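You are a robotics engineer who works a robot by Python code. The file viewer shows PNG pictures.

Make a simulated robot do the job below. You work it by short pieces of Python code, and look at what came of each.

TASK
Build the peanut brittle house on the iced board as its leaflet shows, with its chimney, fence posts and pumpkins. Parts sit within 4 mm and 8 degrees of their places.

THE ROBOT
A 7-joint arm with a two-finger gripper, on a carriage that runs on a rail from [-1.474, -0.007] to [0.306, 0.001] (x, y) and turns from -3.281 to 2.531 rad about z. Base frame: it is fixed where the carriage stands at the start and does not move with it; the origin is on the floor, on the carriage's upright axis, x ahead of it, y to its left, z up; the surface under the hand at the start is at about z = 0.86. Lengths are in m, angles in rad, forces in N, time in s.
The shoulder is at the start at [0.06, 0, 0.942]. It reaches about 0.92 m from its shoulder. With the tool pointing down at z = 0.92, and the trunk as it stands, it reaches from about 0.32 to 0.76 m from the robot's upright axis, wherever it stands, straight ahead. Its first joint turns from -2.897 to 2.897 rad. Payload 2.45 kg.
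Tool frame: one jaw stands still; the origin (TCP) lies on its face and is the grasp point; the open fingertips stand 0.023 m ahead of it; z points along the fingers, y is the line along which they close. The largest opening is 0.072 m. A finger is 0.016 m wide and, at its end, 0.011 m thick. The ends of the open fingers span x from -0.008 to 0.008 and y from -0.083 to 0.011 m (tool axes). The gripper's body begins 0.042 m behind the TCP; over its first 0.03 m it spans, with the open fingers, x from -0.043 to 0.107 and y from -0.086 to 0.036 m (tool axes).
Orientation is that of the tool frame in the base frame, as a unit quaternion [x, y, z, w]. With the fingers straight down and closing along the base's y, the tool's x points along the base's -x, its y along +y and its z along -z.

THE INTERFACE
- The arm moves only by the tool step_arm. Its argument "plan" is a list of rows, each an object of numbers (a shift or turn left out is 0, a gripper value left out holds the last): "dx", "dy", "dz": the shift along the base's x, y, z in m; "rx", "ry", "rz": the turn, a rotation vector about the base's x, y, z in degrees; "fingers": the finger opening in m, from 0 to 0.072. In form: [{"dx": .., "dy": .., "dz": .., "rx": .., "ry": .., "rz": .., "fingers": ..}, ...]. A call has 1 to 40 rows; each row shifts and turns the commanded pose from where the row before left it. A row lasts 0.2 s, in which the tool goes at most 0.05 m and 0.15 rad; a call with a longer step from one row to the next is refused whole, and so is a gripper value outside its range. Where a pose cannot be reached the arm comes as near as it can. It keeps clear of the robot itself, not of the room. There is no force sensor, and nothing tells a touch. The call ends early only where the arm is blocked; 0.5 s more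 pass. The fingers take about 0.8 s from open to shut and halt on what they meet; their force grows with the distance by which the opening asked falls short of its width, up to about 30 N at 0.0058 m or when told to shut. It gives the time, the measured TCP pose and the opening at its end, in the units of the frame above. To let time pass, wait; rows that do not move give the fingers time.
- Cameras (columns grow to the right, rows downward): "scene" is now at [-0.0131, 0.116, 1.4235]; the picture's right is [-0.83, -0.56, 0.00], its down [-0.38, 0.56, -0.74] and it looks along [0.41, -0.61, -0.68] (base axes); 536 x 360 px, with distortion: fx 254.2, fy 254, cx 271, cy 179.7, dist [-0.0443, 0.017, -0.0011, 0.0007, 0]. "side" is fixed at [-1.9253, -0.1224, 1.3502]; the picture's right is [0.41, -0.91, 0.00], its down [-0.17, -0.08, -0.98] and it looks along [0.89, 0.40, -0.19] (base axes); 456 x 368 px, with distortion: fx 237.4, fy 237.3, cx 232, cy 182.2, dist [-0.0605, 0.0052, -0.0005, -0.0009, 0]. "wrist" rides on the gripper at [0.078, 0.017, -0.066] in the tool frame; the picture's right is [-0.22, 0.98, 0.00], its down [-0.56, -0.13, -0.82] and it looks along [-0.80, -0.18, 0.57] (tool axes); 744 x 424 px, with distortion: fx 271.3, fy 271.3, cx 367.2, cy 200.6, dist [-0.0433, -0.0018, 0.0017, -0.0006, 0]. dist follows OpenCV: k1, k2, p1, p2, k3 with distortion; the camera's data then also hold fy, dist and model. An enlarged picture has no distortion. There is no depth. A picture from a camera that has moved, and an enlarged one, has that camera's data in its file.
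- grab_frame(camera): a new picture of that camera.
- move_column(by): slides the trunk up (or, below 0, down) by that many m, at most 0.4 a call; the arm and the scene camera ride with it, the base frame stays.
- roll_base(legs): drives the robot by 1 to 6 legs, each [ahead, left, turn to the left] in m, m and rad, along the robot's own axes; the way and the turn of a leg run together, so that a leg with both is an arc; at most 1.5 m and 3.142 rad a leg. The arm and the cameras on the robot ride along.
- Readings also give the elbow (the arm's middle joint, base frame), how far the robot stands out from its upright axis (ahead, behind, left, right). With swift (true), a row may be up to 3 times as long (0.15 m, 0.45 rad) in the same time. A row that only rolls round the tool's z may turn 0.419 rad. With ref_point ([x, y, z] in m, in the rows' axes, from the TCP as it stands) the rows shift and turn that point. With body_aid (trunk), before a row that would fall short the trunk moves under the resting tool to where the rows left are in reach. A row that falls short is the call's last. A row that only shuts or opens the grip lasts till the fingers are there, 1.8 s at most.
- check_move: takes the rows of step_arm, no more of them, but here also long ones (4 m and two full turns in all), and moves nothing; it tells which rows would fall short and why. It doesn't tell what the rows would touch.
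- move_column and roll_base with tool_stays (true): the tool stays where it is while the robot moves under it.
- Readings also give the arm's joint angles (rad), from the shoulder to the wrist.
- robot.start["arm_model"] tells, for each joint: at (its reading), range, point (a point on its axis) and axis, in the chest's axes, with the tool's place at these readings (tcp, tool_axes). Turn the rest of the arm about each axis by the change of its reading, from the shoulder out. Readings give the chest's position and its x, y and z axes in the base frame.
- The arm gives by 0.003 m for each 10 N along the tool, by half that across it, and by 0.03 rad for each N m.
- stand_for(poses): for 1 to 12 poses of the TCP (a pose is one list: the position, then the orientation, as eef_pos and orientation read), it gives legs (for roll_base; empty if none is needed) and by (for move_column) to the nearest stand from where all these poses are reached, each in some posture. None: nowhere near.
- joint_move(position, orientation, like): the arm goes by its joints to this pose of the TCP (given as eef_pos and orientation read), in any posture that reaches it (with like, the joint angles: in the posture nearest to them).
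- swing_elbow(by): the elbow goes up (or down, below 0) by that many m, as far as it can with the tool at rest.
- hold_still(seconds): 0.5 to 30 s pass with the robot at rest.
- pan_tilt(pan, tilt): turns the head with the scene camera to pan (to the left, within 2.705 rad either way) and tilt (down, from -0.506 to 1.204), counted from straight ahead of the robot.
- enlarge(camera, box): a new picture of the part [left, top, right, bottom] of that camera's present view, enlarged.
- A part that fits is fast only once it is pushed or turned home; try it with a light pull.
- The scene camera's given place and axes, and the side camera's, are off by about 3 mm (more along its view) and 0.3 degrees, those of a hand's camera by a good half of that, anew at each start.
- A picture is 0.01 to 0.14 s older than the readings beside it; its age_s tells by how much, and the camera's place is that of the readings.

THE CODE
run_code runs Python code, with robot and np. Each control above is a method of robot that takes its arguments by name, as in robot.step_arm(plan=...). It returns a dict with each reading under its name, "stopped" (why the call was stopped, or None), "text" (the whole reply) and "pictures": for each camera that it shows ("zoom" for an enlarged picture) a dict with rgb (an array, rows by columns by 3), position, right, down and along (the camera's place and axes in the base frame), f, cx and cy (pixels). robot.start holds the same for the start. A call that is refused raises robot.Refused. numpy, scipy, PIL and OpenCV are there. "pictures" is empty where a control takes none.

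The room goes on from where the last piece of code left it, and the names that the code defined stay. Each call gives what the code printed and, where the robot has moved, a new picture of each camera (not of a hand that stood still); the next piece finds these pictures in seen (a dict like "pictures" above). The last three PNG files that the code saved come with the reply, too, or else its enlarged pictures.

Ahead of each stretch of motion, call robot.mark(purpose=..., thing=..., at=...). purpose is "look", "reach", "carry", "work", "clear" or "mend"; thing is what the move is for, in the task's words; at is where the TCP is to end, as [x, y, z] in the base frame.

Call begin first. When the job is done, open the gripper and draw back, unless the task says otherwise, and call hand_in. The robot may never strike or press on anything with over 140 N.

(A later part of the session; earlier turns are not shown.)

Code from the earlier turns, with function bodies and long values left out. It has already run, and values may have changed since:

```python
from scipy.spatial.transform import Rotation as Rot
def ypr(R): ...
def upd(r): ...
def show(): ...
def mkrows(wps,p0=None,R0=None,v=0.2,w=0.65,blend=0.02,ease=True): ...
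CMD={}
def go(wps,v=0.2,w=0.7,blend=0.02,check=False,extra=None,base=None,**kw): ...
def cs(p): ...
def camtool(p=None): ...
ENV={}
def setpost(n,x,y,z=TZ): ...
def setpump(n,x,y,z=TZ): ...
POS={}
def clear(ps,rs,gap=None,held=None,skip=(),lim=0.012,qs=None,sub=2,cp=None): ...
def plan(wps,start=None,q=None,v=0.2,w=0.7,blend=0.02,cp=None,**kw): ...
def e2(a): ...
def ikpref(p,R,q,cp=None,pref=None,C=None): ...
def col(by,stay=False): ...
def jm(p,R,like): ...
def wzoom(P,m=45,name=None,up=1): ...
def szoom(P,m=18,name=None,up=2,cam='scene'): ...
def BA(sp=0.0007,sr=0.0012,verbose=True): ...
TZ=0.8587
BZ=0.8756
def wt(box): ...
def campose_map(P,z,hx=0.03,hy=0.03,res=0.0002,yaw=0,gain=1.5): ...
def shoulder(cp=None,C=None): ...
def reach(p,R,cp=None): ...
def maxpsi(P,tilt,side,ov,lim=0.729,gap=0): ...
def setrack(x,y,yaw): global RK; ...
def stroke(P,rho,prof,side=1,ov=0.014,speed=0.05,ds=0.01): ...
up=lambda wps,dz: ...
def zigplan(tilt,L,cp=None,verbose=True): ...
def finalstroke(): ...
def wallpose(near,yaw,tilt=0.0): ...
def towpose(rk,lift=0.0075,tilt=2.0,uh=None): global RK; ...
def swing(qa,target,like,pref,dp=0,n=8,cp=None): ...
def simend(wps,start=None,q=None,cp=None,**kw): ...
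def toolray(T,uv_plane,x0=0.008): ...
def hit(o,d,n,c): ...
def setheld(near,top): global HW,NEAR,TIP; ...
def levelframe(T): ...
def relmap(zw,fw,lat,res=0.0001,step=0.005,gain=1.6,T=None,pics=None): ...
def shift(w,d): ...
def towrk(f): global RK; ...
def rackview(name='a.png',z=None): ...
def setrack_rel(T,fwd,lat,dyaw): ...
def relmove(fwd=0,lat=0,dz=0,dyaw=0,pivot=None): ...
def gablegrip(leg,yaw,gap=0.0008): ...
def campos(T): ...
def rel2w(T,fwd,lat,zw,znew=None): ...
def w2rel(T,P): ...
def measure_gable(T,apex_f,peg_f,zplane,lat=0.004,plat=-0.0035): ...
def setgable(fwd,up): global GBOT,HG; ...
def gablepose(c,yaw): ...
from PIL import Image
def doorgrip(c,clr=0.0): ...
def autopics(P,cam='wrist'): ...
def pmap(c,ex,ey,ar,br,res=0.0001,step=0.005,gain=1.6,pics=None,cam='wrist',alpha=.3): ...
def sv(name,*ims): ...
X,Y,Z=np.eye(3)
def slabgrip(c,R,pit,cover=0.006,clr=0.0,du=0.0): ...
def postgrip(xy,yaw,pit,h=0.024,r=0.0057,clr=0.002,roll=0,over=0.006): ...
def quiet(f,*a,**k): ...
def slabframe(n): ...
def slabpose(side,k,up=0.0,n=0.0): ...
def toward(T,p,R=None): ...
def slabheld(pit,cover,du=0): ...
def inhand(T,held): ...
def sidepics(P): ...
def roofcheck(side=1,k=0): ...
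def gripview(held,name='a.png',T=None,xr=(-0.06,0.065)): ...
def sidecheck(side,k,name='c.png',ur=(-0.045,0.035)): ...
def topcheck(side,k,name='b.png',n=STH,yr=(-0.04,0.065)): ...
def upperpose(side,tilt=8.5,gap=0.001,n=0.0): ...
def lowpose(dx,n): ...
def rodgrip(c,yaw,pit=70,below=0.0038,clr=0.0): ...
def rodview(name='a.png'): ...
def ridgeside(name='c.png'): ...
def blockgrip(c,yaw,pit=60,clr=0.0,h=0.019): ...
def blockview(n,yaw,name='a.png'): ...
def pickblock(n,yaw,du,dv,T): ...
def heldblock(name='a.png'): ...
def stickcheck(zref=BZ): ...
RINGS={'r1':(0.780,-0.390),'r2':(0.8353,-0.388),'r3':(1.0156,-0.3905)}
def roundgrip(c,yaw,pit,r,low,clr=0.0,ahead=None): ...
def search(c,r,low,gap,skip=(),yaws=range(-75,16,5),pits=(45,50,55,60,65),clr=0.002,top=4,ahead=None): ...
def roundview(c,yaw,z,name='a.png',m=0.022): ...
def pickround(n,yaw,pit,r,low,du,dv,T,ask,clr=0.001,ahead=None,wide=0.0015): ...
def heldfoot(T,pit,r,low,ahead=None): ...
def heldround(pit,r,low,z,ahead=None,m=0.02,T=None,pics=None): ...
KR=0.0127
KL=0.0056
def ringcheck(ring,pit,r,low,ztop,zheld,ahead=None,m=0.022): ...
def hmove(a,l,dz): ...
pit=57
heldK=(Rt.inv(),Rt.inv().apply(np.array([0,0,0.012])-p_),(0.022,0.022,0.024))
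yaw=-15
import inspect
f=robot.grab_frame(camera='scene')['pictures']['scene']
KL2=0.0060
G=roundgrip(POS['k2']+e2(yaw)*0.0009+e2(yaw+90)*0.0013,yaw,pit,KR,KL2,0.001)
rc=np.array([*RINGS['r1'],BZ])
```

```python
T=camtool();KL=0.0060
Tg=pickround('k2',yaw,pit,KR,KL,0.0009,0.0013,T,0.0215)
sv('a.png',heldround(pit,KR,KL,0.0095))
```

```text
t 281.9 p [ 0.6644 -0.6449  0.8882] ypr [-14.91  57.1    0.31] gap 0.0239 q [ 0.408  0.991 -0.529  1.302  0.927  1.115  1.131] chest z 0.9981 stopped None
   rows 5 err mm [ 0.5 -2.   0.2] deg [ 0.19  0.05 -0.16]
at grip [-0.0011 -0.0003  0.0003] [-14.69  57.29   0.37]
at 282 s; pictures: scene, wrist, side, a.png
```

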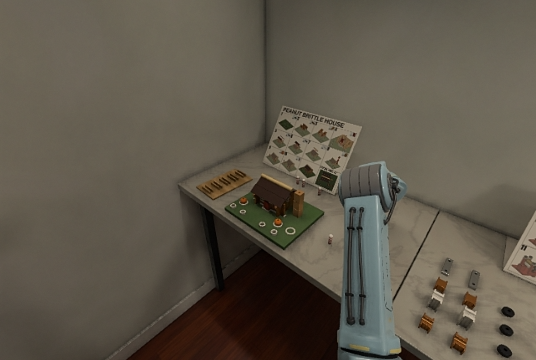

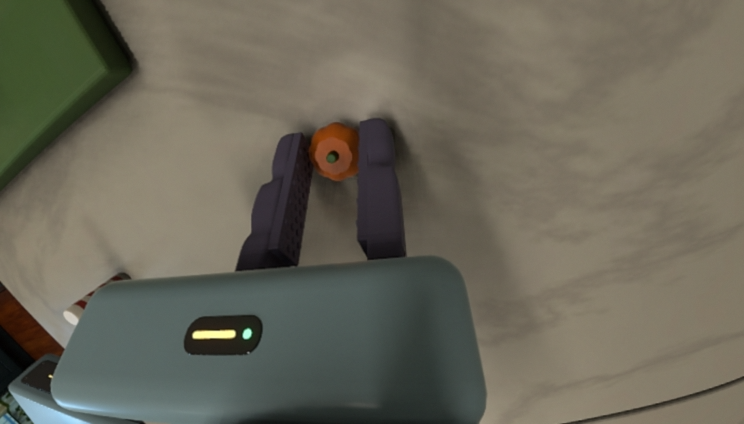

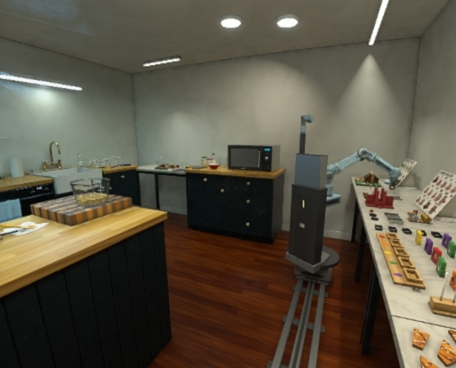

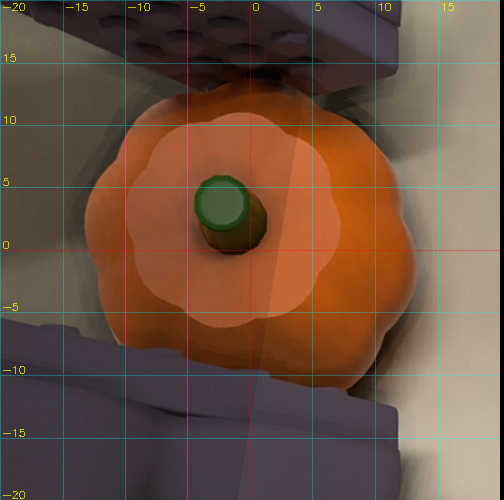

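```python
ENV.pop('k2')
H=roundgrip(rc+[0,0,0.009],yaw,pit,KR,KL,0)
P,Rr=toward(Tg,H[0])
off=CMD['p']-Tg[0];print(off)
robot.mark(purpose='carry',thing='pumpkin',at=(H[0]-[0,0,0.009]).round(4).tolist())
wps=[(CMD['p']+[0,0,0.03],Rr,None,0.1),(np.array([0.69,-0.56,0.958]),Rr,None),(np.array([0.735,-0.43,0.958]),Rr,None),(P+[0,0,0.022],Rr,None),(P,Rr,None,0.08)]
go(wps)
T=ringcheck(RINGS['r1'],pit,KR,KL,0.8795,0.0095)
```

```text
[0.0004 0.0008 0.001 ]
t 285.2 p [ 0.7709 -0.4015  0.9143] ypr [-14.91  57.1    0.31] gap 0.0239 q [-0.093  0.648 -0.517  1.946  1.314  0.675  1.136] chest z 0.9977 stopped None
   rows 14 err mm [ 0.4 -1.8 -1. ] deg [ 0.19  0.05 -0.16]
foot - ring (ahead,left,up) mm [ 0.2 -1.2  9.4] cam [ 22. -34. 138.] tilt [0.26 0.18]
at 285 s; pictures: scene, wrist, side, a.png
```

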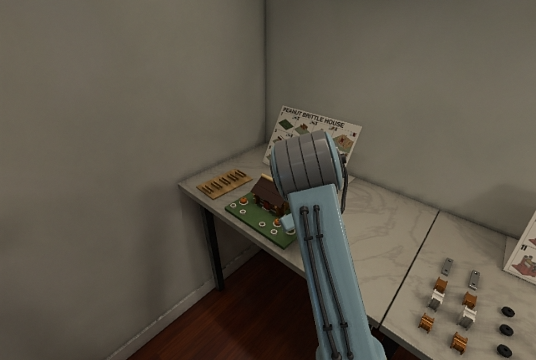

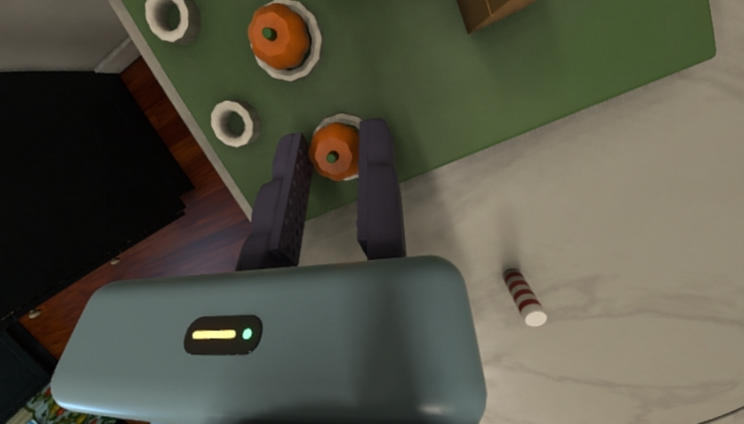

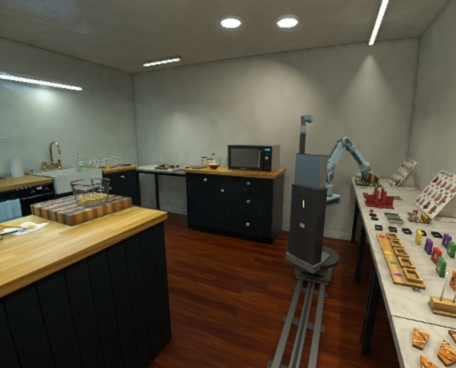

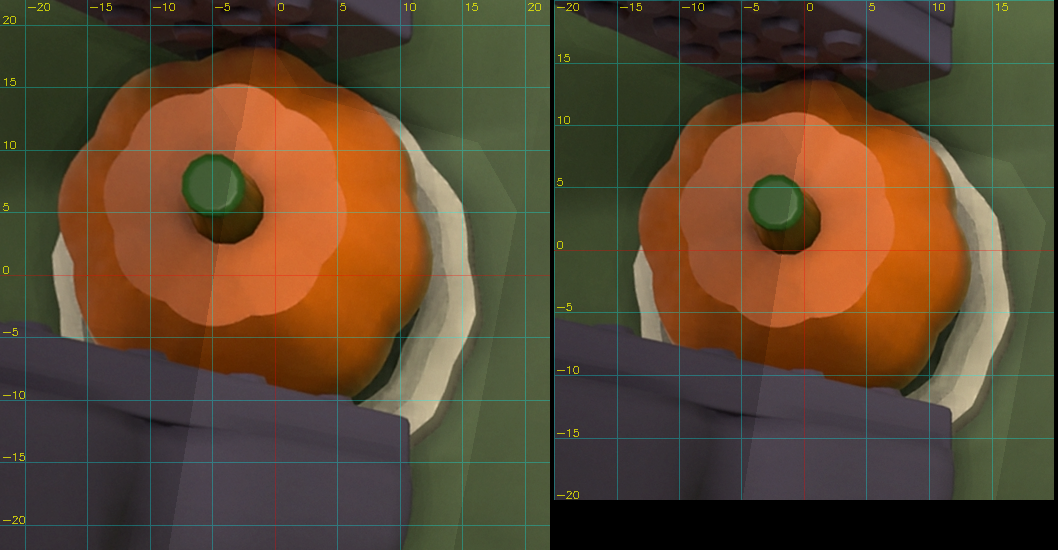

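```python
SR={'s1':(0.815,-0.3457),'s2':(0.870,-0.3457),'s3':(0.970,-0.3457),'s4':(1.025,-0.3457)}
m=0.018
sv('a.png',pmap([*SR['s1'],0.885],X,Y,(-m,m),(-m,m),res=0.00008,gain=1.3),pmap([*SR['s2'],0.885],X,Y,(-m,m),(-m,m),res=0.00008,gain=1.3))
sv('b.png',pmap(POS['pD']+[0,0,0.0],X,Y,(-m,m),(-m,m),res=0.00008,gain=1.3),pmap(POS['pD']+[0,0,0.038],X,Y,(-m,m),(-m,m),res=0.00008,gain=1.3))
print(campos(camtool()))
PR=0.0057
print('pD');_=search(POS['pD'],PR,0.02,0.024,skip=('pD',),yaws=range(-30,16,5),top=8)
print('s4');_=search(np.array([*SR['s4'],BZ]),PR,0.02,0.020,yaws=range(-30,31,5),pits=(40,45,50,55,60,65),top=12)
```

```text
[ 0.7924 -0.4284  1.0136]
pD
   (30, -30, 45, [], 0.398, [0.1, 0.7, -0.6, 2.2, 1.9, 0.9, 0.4])
   (30, -30, 50, [], 0.41, [0.1, 0.6, -0.6, 2.2, 1.8, 0.8, 0.6])
   (30, -30, 55, [], 0.424, [0.1, 0.6, -0.6, 2.1, 1.6, 0.7, 0.8])
   (30, -30, 60, [], 0.438, [0.1, 0.6, -0.6, 2.1, 1.4, 0.7, 1.0])
   (30, -30, 65, [], 0.453, [0.0, 0.6, -0.6, 2.0, 1.2, 0.6, 1.3])
   (30, -25, 45, [], 0.406, [0.1, 0.7, -0.6, 2.2, 1.7, 1.0, 0.4])
   (30, -25, 50, [], 0.417, [0.1, 0.6, -0.6, 2.2, 1.6, 0.9, 0.6])
   (30, -25, 55, [], 0.43, [0.1, 0.6, -0.6, 2.1, 1.5, 0.8, 0.8])
s4
   (15.7, -30, 40, [(('ffix', 'k1'), 15.7)], 0.59, [-0.5, 0.9, -0.6, 1.5, 1.9, 0.3, 1.5])
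   (15.6, -30, 45, [(('ffix', 'k1'), 15.6)], 0.603, [-0.4, 0.9, -0.6, 1.4, 1.4, 0.3, 1.9])
   (15.6, 10, 65, [(('ffix', 'k1'), 15.6), (('motor', 'roof10'), 16.9)], 0.688, [-0.2, 1.1, -0.6, 0.9, 0.6, 1.2, 1.7])
   (15.3, -30, 50, [(('ffix', 'k1'), 15.3)], 0.618, [-0.4, 1.0, -0.6, 1.4, 1.0, 0.4, 2.3])
   (15.1, -30, 55, [(('ffix', 'k1'), 15.1)], 0.633, [-0.4, 1.0, -0.6, 1.3, 0.8, 0.6, 2.5])
   (15.0, -25, 40, [(('ffix', 'k1'), 15.0)], 0.59, [-0.4, 0.9, -0.6, 1.5, 1.9, 0.4, 1.4])
   (14.9, -25, 45, [(('ffix', 'k1'), 14.9)], 0.604, [-0.4, 0.9, -0.6, 1.4, 1.5, 0.4, 1.8])
   (14.9, 5, 55, [(('ffix', 'k1'), 14.9), (('motor', 'gableF'), 15.9)], 0.656, [-0.3, 1.0, -0.6, 1.2, 1.0, 1.0, 1.5])
   (14.9, 5, 60, [(('ffix', 'k1'), 14.9), (('motor', 'roof10'), 17.7)], 0.669, [-0.3, 1.1, -0.6, 1.1, 0.8, 1.1, 1.7])
   (14.9, 5, 65, [(('ffix', 'k1'), 14.9), (('motor', 'roof10'), 20.5)], 0.683, [-0.3, 1.1, -0.6, 1.0, 0.6, 1.2, 1.8])
   (14.8, -30, 60, [(('ffix', 'k1'), 14.8)], 0.65, [-0.4, 1.0, -0.6, 1.2, 0.6, 0.7, 2.6])
   (14.8, -25, 50, [(('ffix', 'k1'), 14.8)], 0.618, [-0.4, 1.0, -0.6, 1.4, 1.1, 0.5, 2.1])
at 285 s; pictures: a.png, b.png
```

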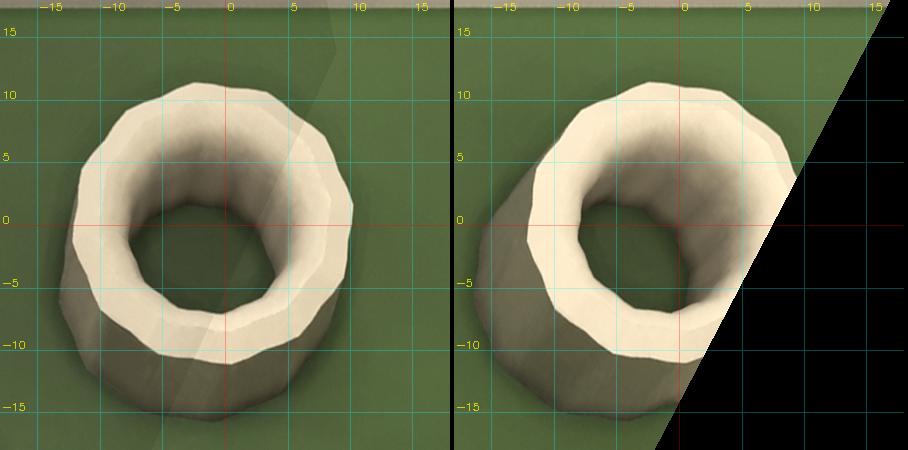

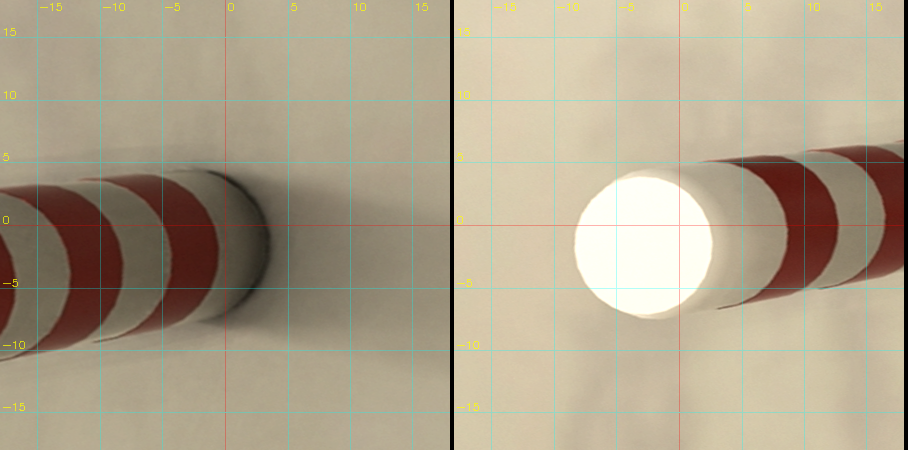

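```python
SR['s1']=(0.814,-0.3456);SR['s2']=(0.869,-0.3456);setpost('pD',0.6556,-0.4491,0.857)
go([(hmove(-0.0006,0.0,-0.0088),CMD['R'],None,0.04)],blend=0.004)
T=ringcheck(RINGS['r1'],pit,KR,KL,0.8795,0.0095)
```

```text
t 285.9 p [ 0.7724 -0.4002  0.9061] ypr [-14.91  57.1    0.31] gap 0.0239 q [-0.086  0.661 -0.506  1.955  1.356  0.668  1.098] chest z 0.9977 stopped None
   rows 2 err mm [ 2.5 -0.7 -0.4] deg [ 0.19  0.05 -0.16]
foot - ring (ahead,left,up) mm [0.7 0.6 0.4] cam [ 22. -32. 129.] tilt [0.23 0.26]
at 286 s; pictures: scene, wrist, side, a.png
```

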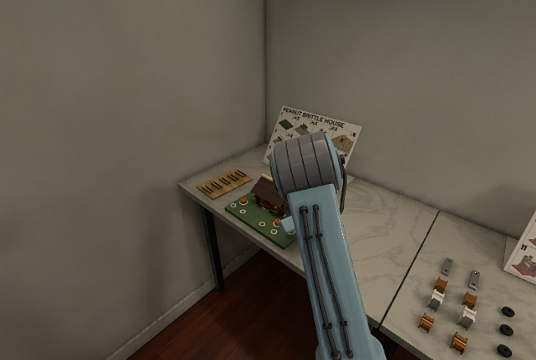

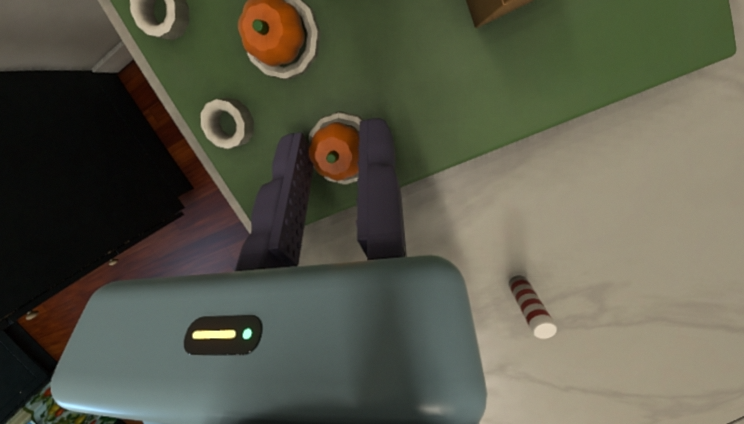

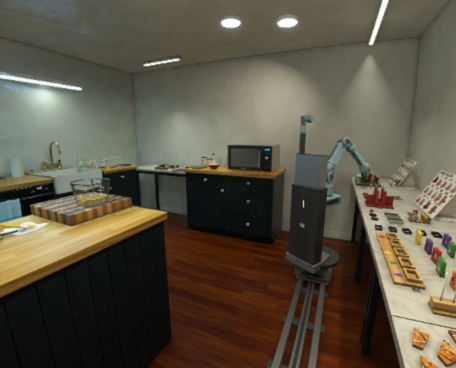

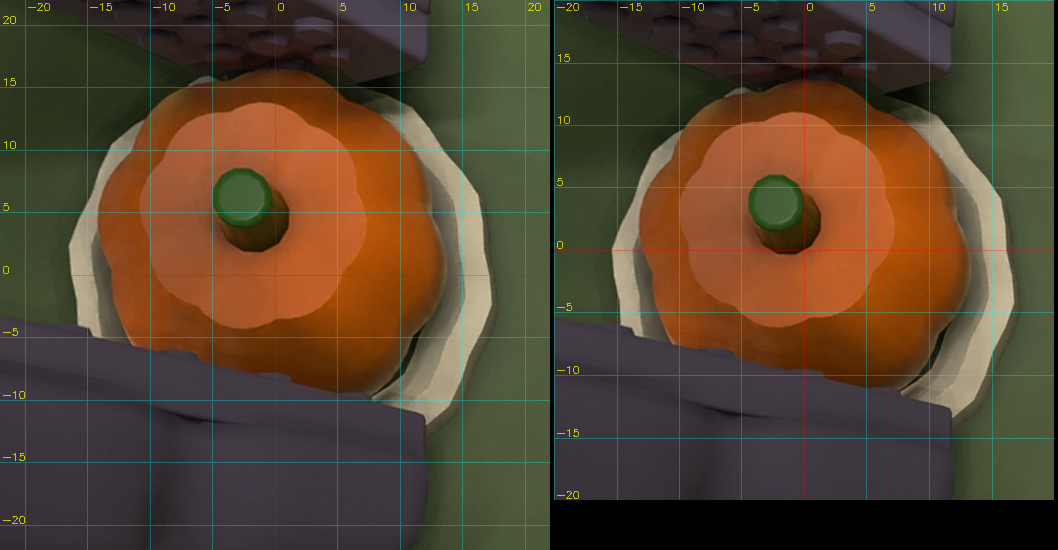

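```python
setpump('k2',0.7795,-0.390,BZ)
PL=0.020;PA=-0.002;pit=57;yaw=-15
G=roundgrip(POS['pD'],yaw,pit,PR,PL,0.0025,PA)
hov=G[0]+[0,0,0.027]
p1=hmove(0,-0.002,0.001);p2=hmove(-0.004,-0.002,0.026)
wps=[(p1,CMD['R'],None,0.03),(p2,CMD['R'],None,0.08),(np.array([0.70,-0.435,0.94]),CMD['R'],0.023),(hov,CMD['R'],None,0.15)]
plan(wps,gap=0.0325,skip=('rings',),lim=0.02,blend=0.01)
robot.mark(purpose='clear',thing='pumpkin',at=p2.round(4).tolist())
upd(robot.step_arm(plan=[{'fingers':0.0325}]))
go(wps[:2],blend=0.005)
robot.mark(purpose='reach',thing='fence post',at=G[0].round(4).tolist())
go(wps[2:],blend=0.015)
T=camtool()
m=0.018
sv('a.png',pmap(POS['pD']+[0,0,0.038],e2(yaw),e2(yaw+90),(-m,m),(-m,m),res=0.00008,gain=1.1),pmap([*RINGS['r1'],0.8795],X,Y,(-.022,.022),(-.022,.022),res=0.0001,gain=1.3))
print(Rot.from_euler('z',-yaw,degrees=True).apply(campos(T)-POS['pD']))
```

```text
8 rows
   clearances mm: {'ffix/k2': (np.float64(0.1), 0), 'fmov/board': (np.float64(7.2), 0), 'ffix/board': (np.float64(7.3), 0), 'fmov/k2': (np.float64(7.8), 1), 'ffix/pD': (np.float64(9.4), 8)} | ik err 0.0 min q4 1.96 q6 0.66 q end [ 0.17  0.58 -0.54  2.04  1.2   0.84  0.87]
t 287.5 p [ 0.7669 -0.4033  0.9339] ypr [-14.91  57.1    0.31] gap 0.0323 q [-0.098  0.614 -0.536  1.946  1.246  0.689  1.189] chest z 0.9977 stopped None
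   rows 3 err mm [ 1.3 -2.9  1.4] deg [ 0.19  0.05 -0.16]
t 289.2 p [ 0.647  -0.4562  0.9278] ypr [-14.91  57.1    0.31] gap 0.0226 q [ 0.169  0.585 -0.539  2.035  1.192  0.836  0.881] chest z 0.9977 stopped None
   rows 7 err mm [ 1.1 -1.2  0.2] deg [ 0.19  0.05 -0.16]
[ 0.0196 -0.0289  0.1667]
at 289 s; pictures: scene, wrist, side, a.png
```

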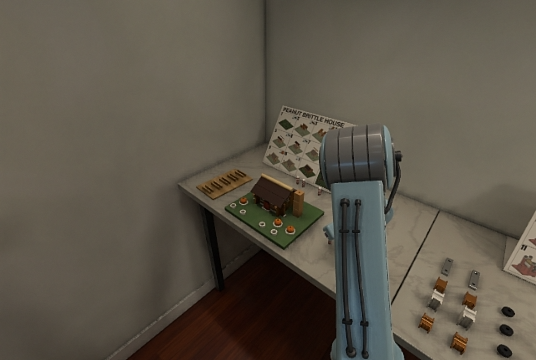

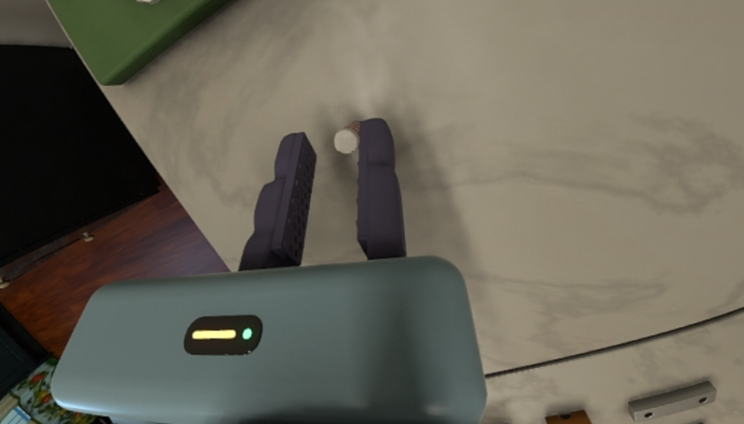

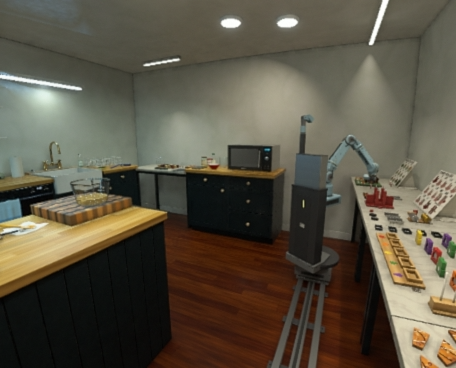

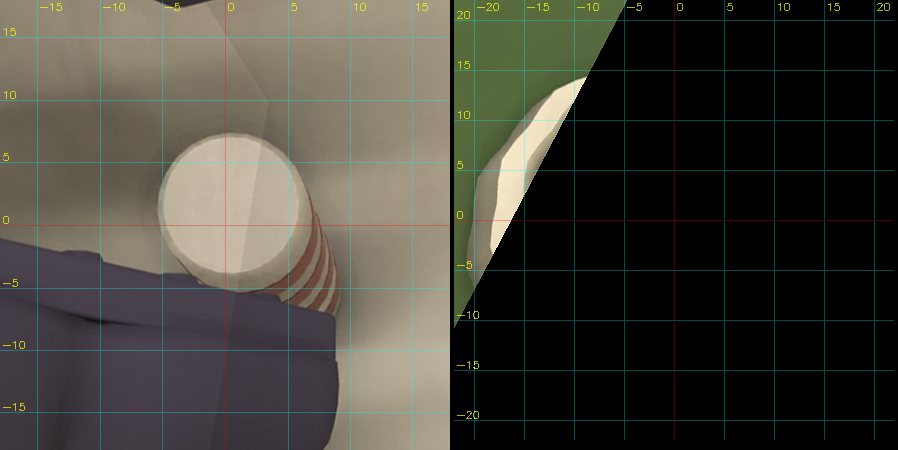

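```python
PR=0.006
Tg=pickround('pD',yaw,pit,PR,PL,0.0006,0.0013,T,0.0085,clr=0.0007,ahead=PA)
sv('a.png',heldround(pit,PR,PL,0.038,PA,m=0.016))
```

```text
t 290.9 p [ 0.6487 -0.452   0.9025] ypr [-14.91  57.1    0.31] gap 0.0108 q [ 0.182  0.628 -0.513  2.054  1.286  0.817  0.798] chest z 0.9977 stopped None
   rows 4 err mm [ 0.2 -0.  -1. ] deg [ 0.19  0.05 -0.16]
at grip [ 0.0003 -0.0002  0.0015] [-14.77  57.29   0.31]
at 291 s; pictures: scene, wrist, side, a.png
```

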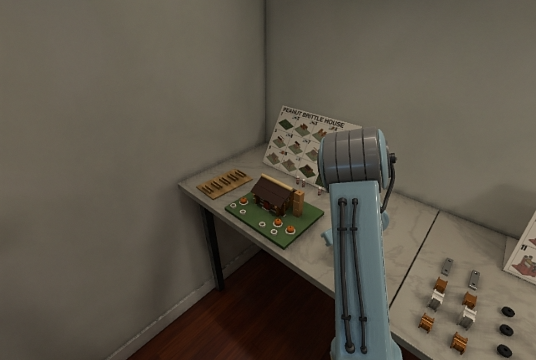

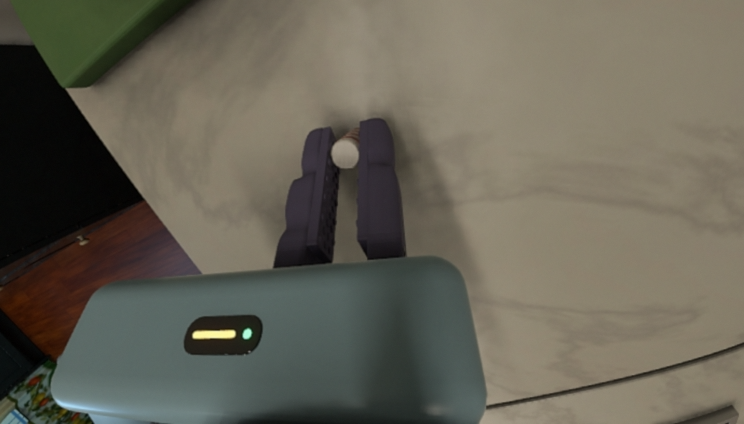

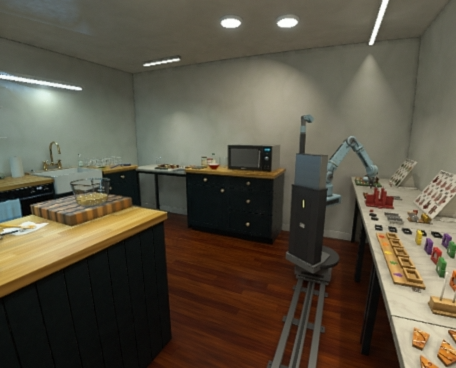

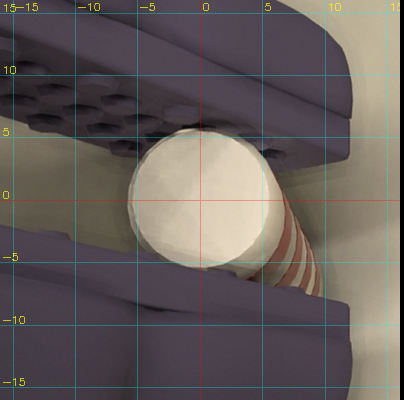

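```python
ENV.pop('pD')
def heldP(pit):
    p_,Rt=roundgrip(np.zeros(3),0,pit,PR,PL,0,PA)
    return (Rt.inv(),Rt.inv().apply(np.array([0,0,0.019])-p_),(0.012,0.012,0.038))
SR['s3']=(0.969,-0.3456);SR['s4']=(1.024,-0.3456)
for y2 in (-15,-8):
    rc=np.array([*SR['s4'],BZ])
    H=roundgrip(rc-e2(y2)*0.013+[0,0,0.017],y2,pit,PR,PL,0,PA)
    F=roundgrip(rc,y2,pit,PR,PL,0,PA)
    wps=[(CMD['p']+[0,0,0.035],CMD['R'],None,0.12),(np.array([0.72,-0.39,0.968]),H[1],None),(np.array([0.82,-0.35,0.968]),H[1],None),(np.array([0.97,-0.346,0.962]),H[1],None),(H[0],H[1],None,0.1),(F[0]+[0,0,0.015],F[1],None,0.05),(F[0],F[1],None,0.05)]
    print(y2,H[0],reach(*H));plan(wps,gap=0.02,held=heldP(pit),skip=('rings',),lim=0.025)
    print(simend(wps)[::3].round(2))
```

```text
-15 [ 1.0023 -0.346   0.9362] 0.6312032424630735
19 rows
   clearances mm: {'held/board': (np.float64(0.0), 19), 'held/table': (np.float64(1.1), 0), 'ffix/k1': (np.float64(15.7), 19), 'fmov/board': (np.float64(20.0), 19), 'ffix/board': (np.float64(20.0), 19), 'ffix/table': (np.float64(21.1), 0), 'fmov/table': (np.float64(21.1), 0)} | ik err 0.0 min q4 1.23 q6 0.63 q end [-0.38  1.   -0.66  1.23  0.93  0.79  2.  ]
[[ 0.18  0.63 -0.51  2.06  1.3   0.82  0.79]
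 [ 0.14  0.56 -0.54  2.05  1.2   0.81  0.91]
 [-0.11  0.49 -0.56  2.04  1.17  0.68  1.21]
 [-0.3   0.6  -0.58  1.85  1.1   0.63  1.54]
 [-0.39  0.82 -0.65  1.48  0.94  0.74  1.87]
 [-0.39  0.96 -0.67  1.27  0.91  0.8   1.99]
 [-0.38  1.   -0.66  1.23  0.92  0.79  2.  ]]
-8 [ 1.0026 -0.3486  0.9362] 0.636105529514113
19 rows
   clearances mm: {'held/board': (np.float64(0.0), 19), 'held/table': (np.float64(1.1), 0), 'ffix/k1': (np.float64(15.4), 19), 'ffix/board': (np.float64(20.0), 19), 'fmov/board': (np.float64(20.0), 19), 'ffix/table': (np.float64(21.1), 0), 'fmov/table': (np.float64(21.1), 0)} | ik err 0.0 min q4 1.21 q6 0.7 q end [-0.33  1.   -0.6   1.21  0.91  0.84  1.86]
[[ 0.18  0.63 -0.51  2.06  1.3   0.82  0.79]
 [ 0.14  0.56 -0.54  2.04  1.19  0.82  0.9 ]
 [-0.06  0.5  -0.53  2.01  1.1   0.76  1.12]
 [-0.25  0.6  -0.54  1.83  1.06  0.7   1.42]
 [-0.34  0.81 -0.59  1.46  0.93  0.8   1.73]
 [-0.34  0.96 -0.61  1.25  0.9   0.85  1.85]
 [-0.33  1.   -0.61  1.21  0.91  0.84  1.86]]
at 291 s; pictures: none, as the robot has not moved
```

```python
y2=-15;rc=np.array([*SR['s4'],BZ])
H=roundgrip(rc-e2(y2)*0.013+[0,0,0.017],y2,pit,PR,PL,0,PA);F=roundgrip(rc,y2,pit,PR,PL,0,PA)
robot.mark(purpose='carry',thing='fence post',at=F[0].round(4).tolist())
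R_=CMD['R']
go([(CMD['p']+[0,0,0.035],R_,None,0.12),(np.array([0.72,-0.39,0.968]),R_,None),(np.array([0.82,-0.35,0.968]),R_,None),(np.array([0.97,-0.346,0.962]),R_,None),(H[0],R_,None,0.1)])
def postcheck(ring,m=0.016):
    T=camtool();c,Rh=heldfoot(T,pit,PR,PL,PA);yw=ypr(T[1])[0];rc=np.array([ring[0],ring[1],BZ])
    Rz=Rot.from_euler('z',-yw,degrees=True);print('foot - ring (ahead,left,up) mm',(Rz.apply(c-rc)*1000).round(1),'cam',(Rz.apply(campos(T)-rc)*1000).round(0),'tilt',Rh.as_rotvec(degrees=True)[:2].round(2))
    wp=autopics(np.array([rc+[a,b,z] for a in(-.028,.028) for b in(-.028,.028) for z in (0,0.055)]))
    sv('a.png',pmap([ring[0],ring[1],0.885],e2(yw),e2(yw+90),(-m,m),(-m,m),res=0.00006,gain=1.2,pics=wp),heldround(pit,PR,PL,0.038,PA,m=m,T=T,pics=wp))
    return T
T=postcheck(SR['s4'])
```

```text
t 294.6 p [ 1.0027 -0.3486  0.936 ] ypr [-15.02  56.97   0.07] gap 0.0108 q [-0.389  0.953 -0.663  1.286  0.913  0.789  1.988] chest z 0.9977 stopped None
   rows 16 err mm [ 0.4 -2.6 -0.2] deg [ 0.03 -0.04 -0.08]
foot - ring (ahead,left,up) mm [-12.8  -1.7  15.8] cam [  8. -27. 159.] tilt [0.03 0.19]
at 295 s; pictures: scene, wrist, side, a.png
```

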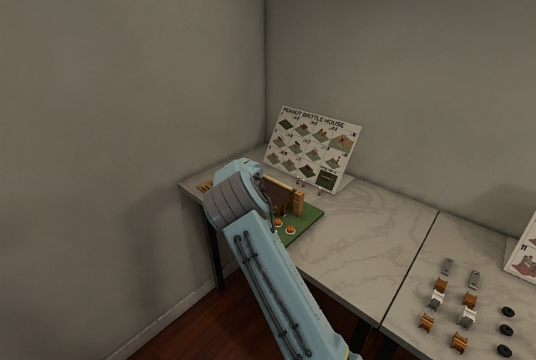

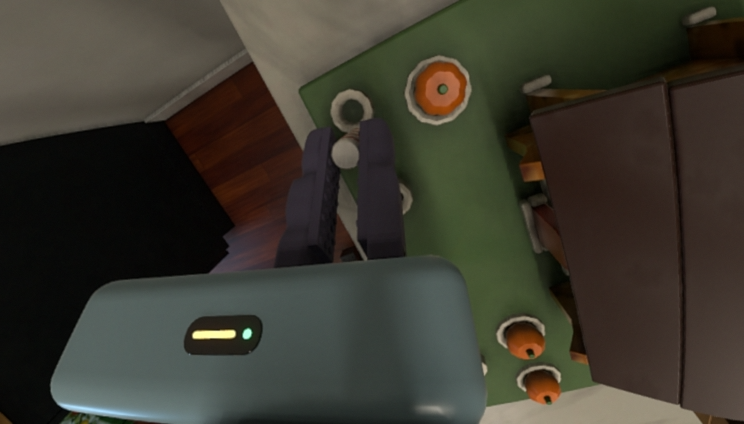

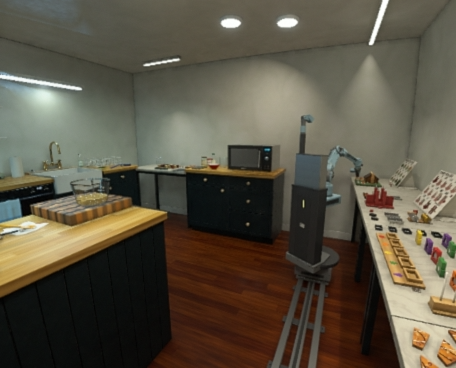

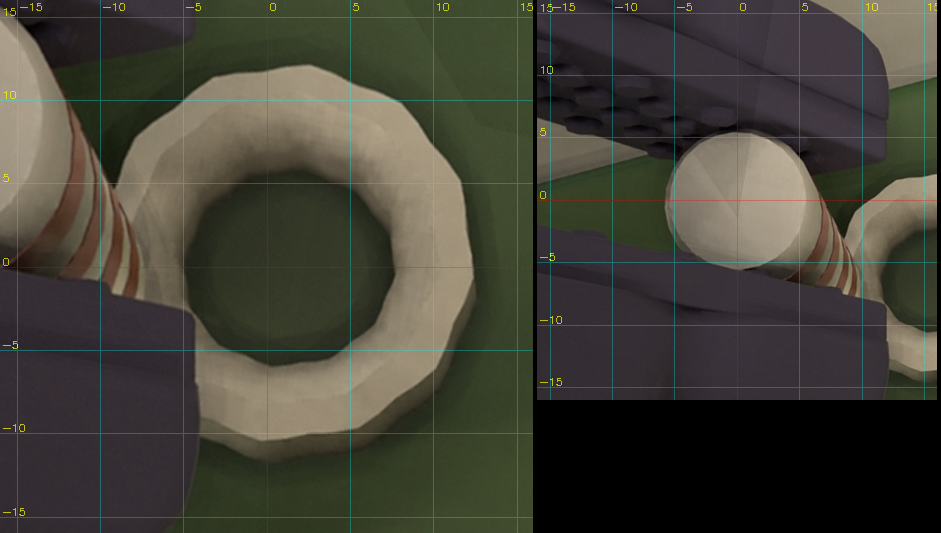

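```python
ring=np.array(SR['s4'])+(e2(-15)*0.0012+e2(75)*0.0009)[:2];print(ring)
go([(hmove(0.0140,0.0025,-0.0040),CMD['R'],None,0.05)],blend=0.005)
T=postcheck(ring)
```

```text
[ 1.0254 -0.345 ]
t 295.4 p [ 1.0173 -0.3483  0.9313] ypr [-15.05  57.08   0.05] gap 0.0108 q [-0.387  0.995 -0.675  1.216  0.894  0.813  2.032] chest z 0.9977 stopped None
   rows 3 err mm [ 0.8 -1.1 -0.9] deg [ 0.05  0.07 -0.09]
foot - ring (ahead,left,up) mm [ 0.8  0.2 10.6] cam [ 21. -25. 153.] tilt [0.03 0.12]
at 295 s; pictures: scene, wrist, side, a.png
```

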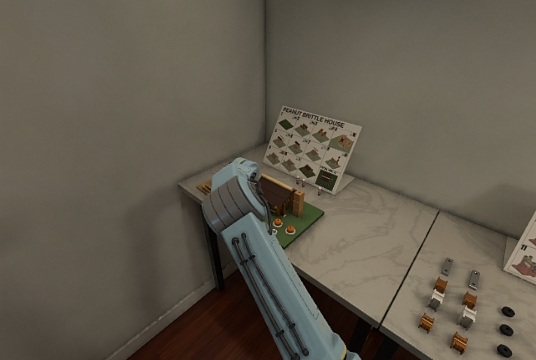

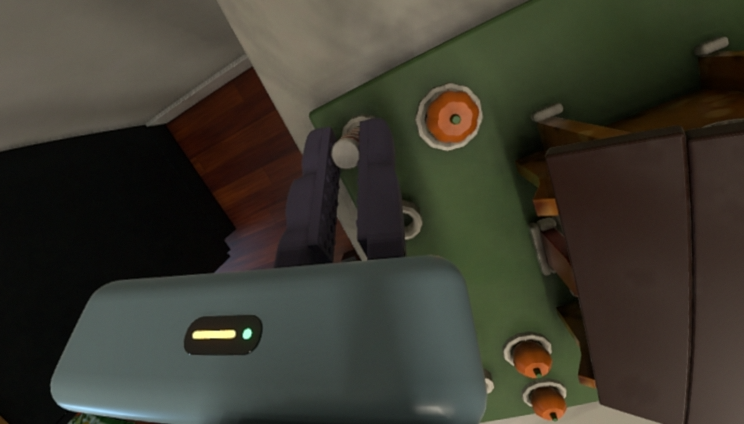

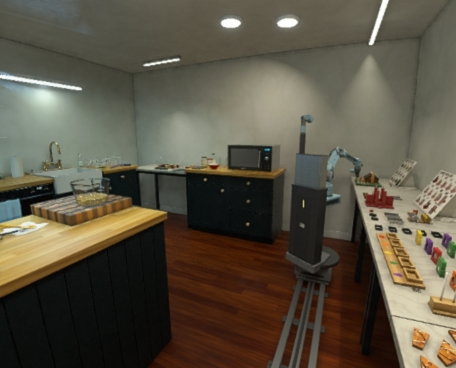

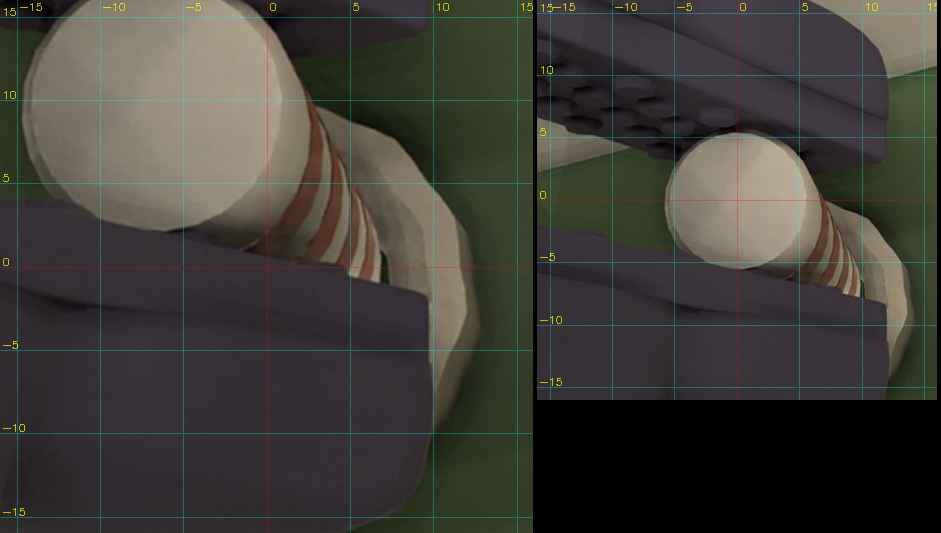

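```python
go([(hmove(0,-0.0007,-0.002),CMD['R'],None,0.02),(hmove(0,-0.0007,-0.0103),CMD['R'],None,0.025)],blend=0.004)
T=postcheck(ring)
```

```text
t 296.4 p [ 1.0176 -0.3493  0.9214] ypr [-15.25  57.07  -0.15] gap 0.0108 q [-0.38   1.004 -0.661  1.223  0.915  0.792  2.018] chest z 0.9977 stopped None
   rows 3 err mm [ 1.3 -1.4 -0.5] deg [-0.06  0.09 -0.12]
foot - ring (ahead,left,up) mm [-0.5 -0.4  1.1] cam [ 20. -26. 144.] tilt [0.05 0.05]
at 296 s; pictures: scene, wrist, side, a.png
```

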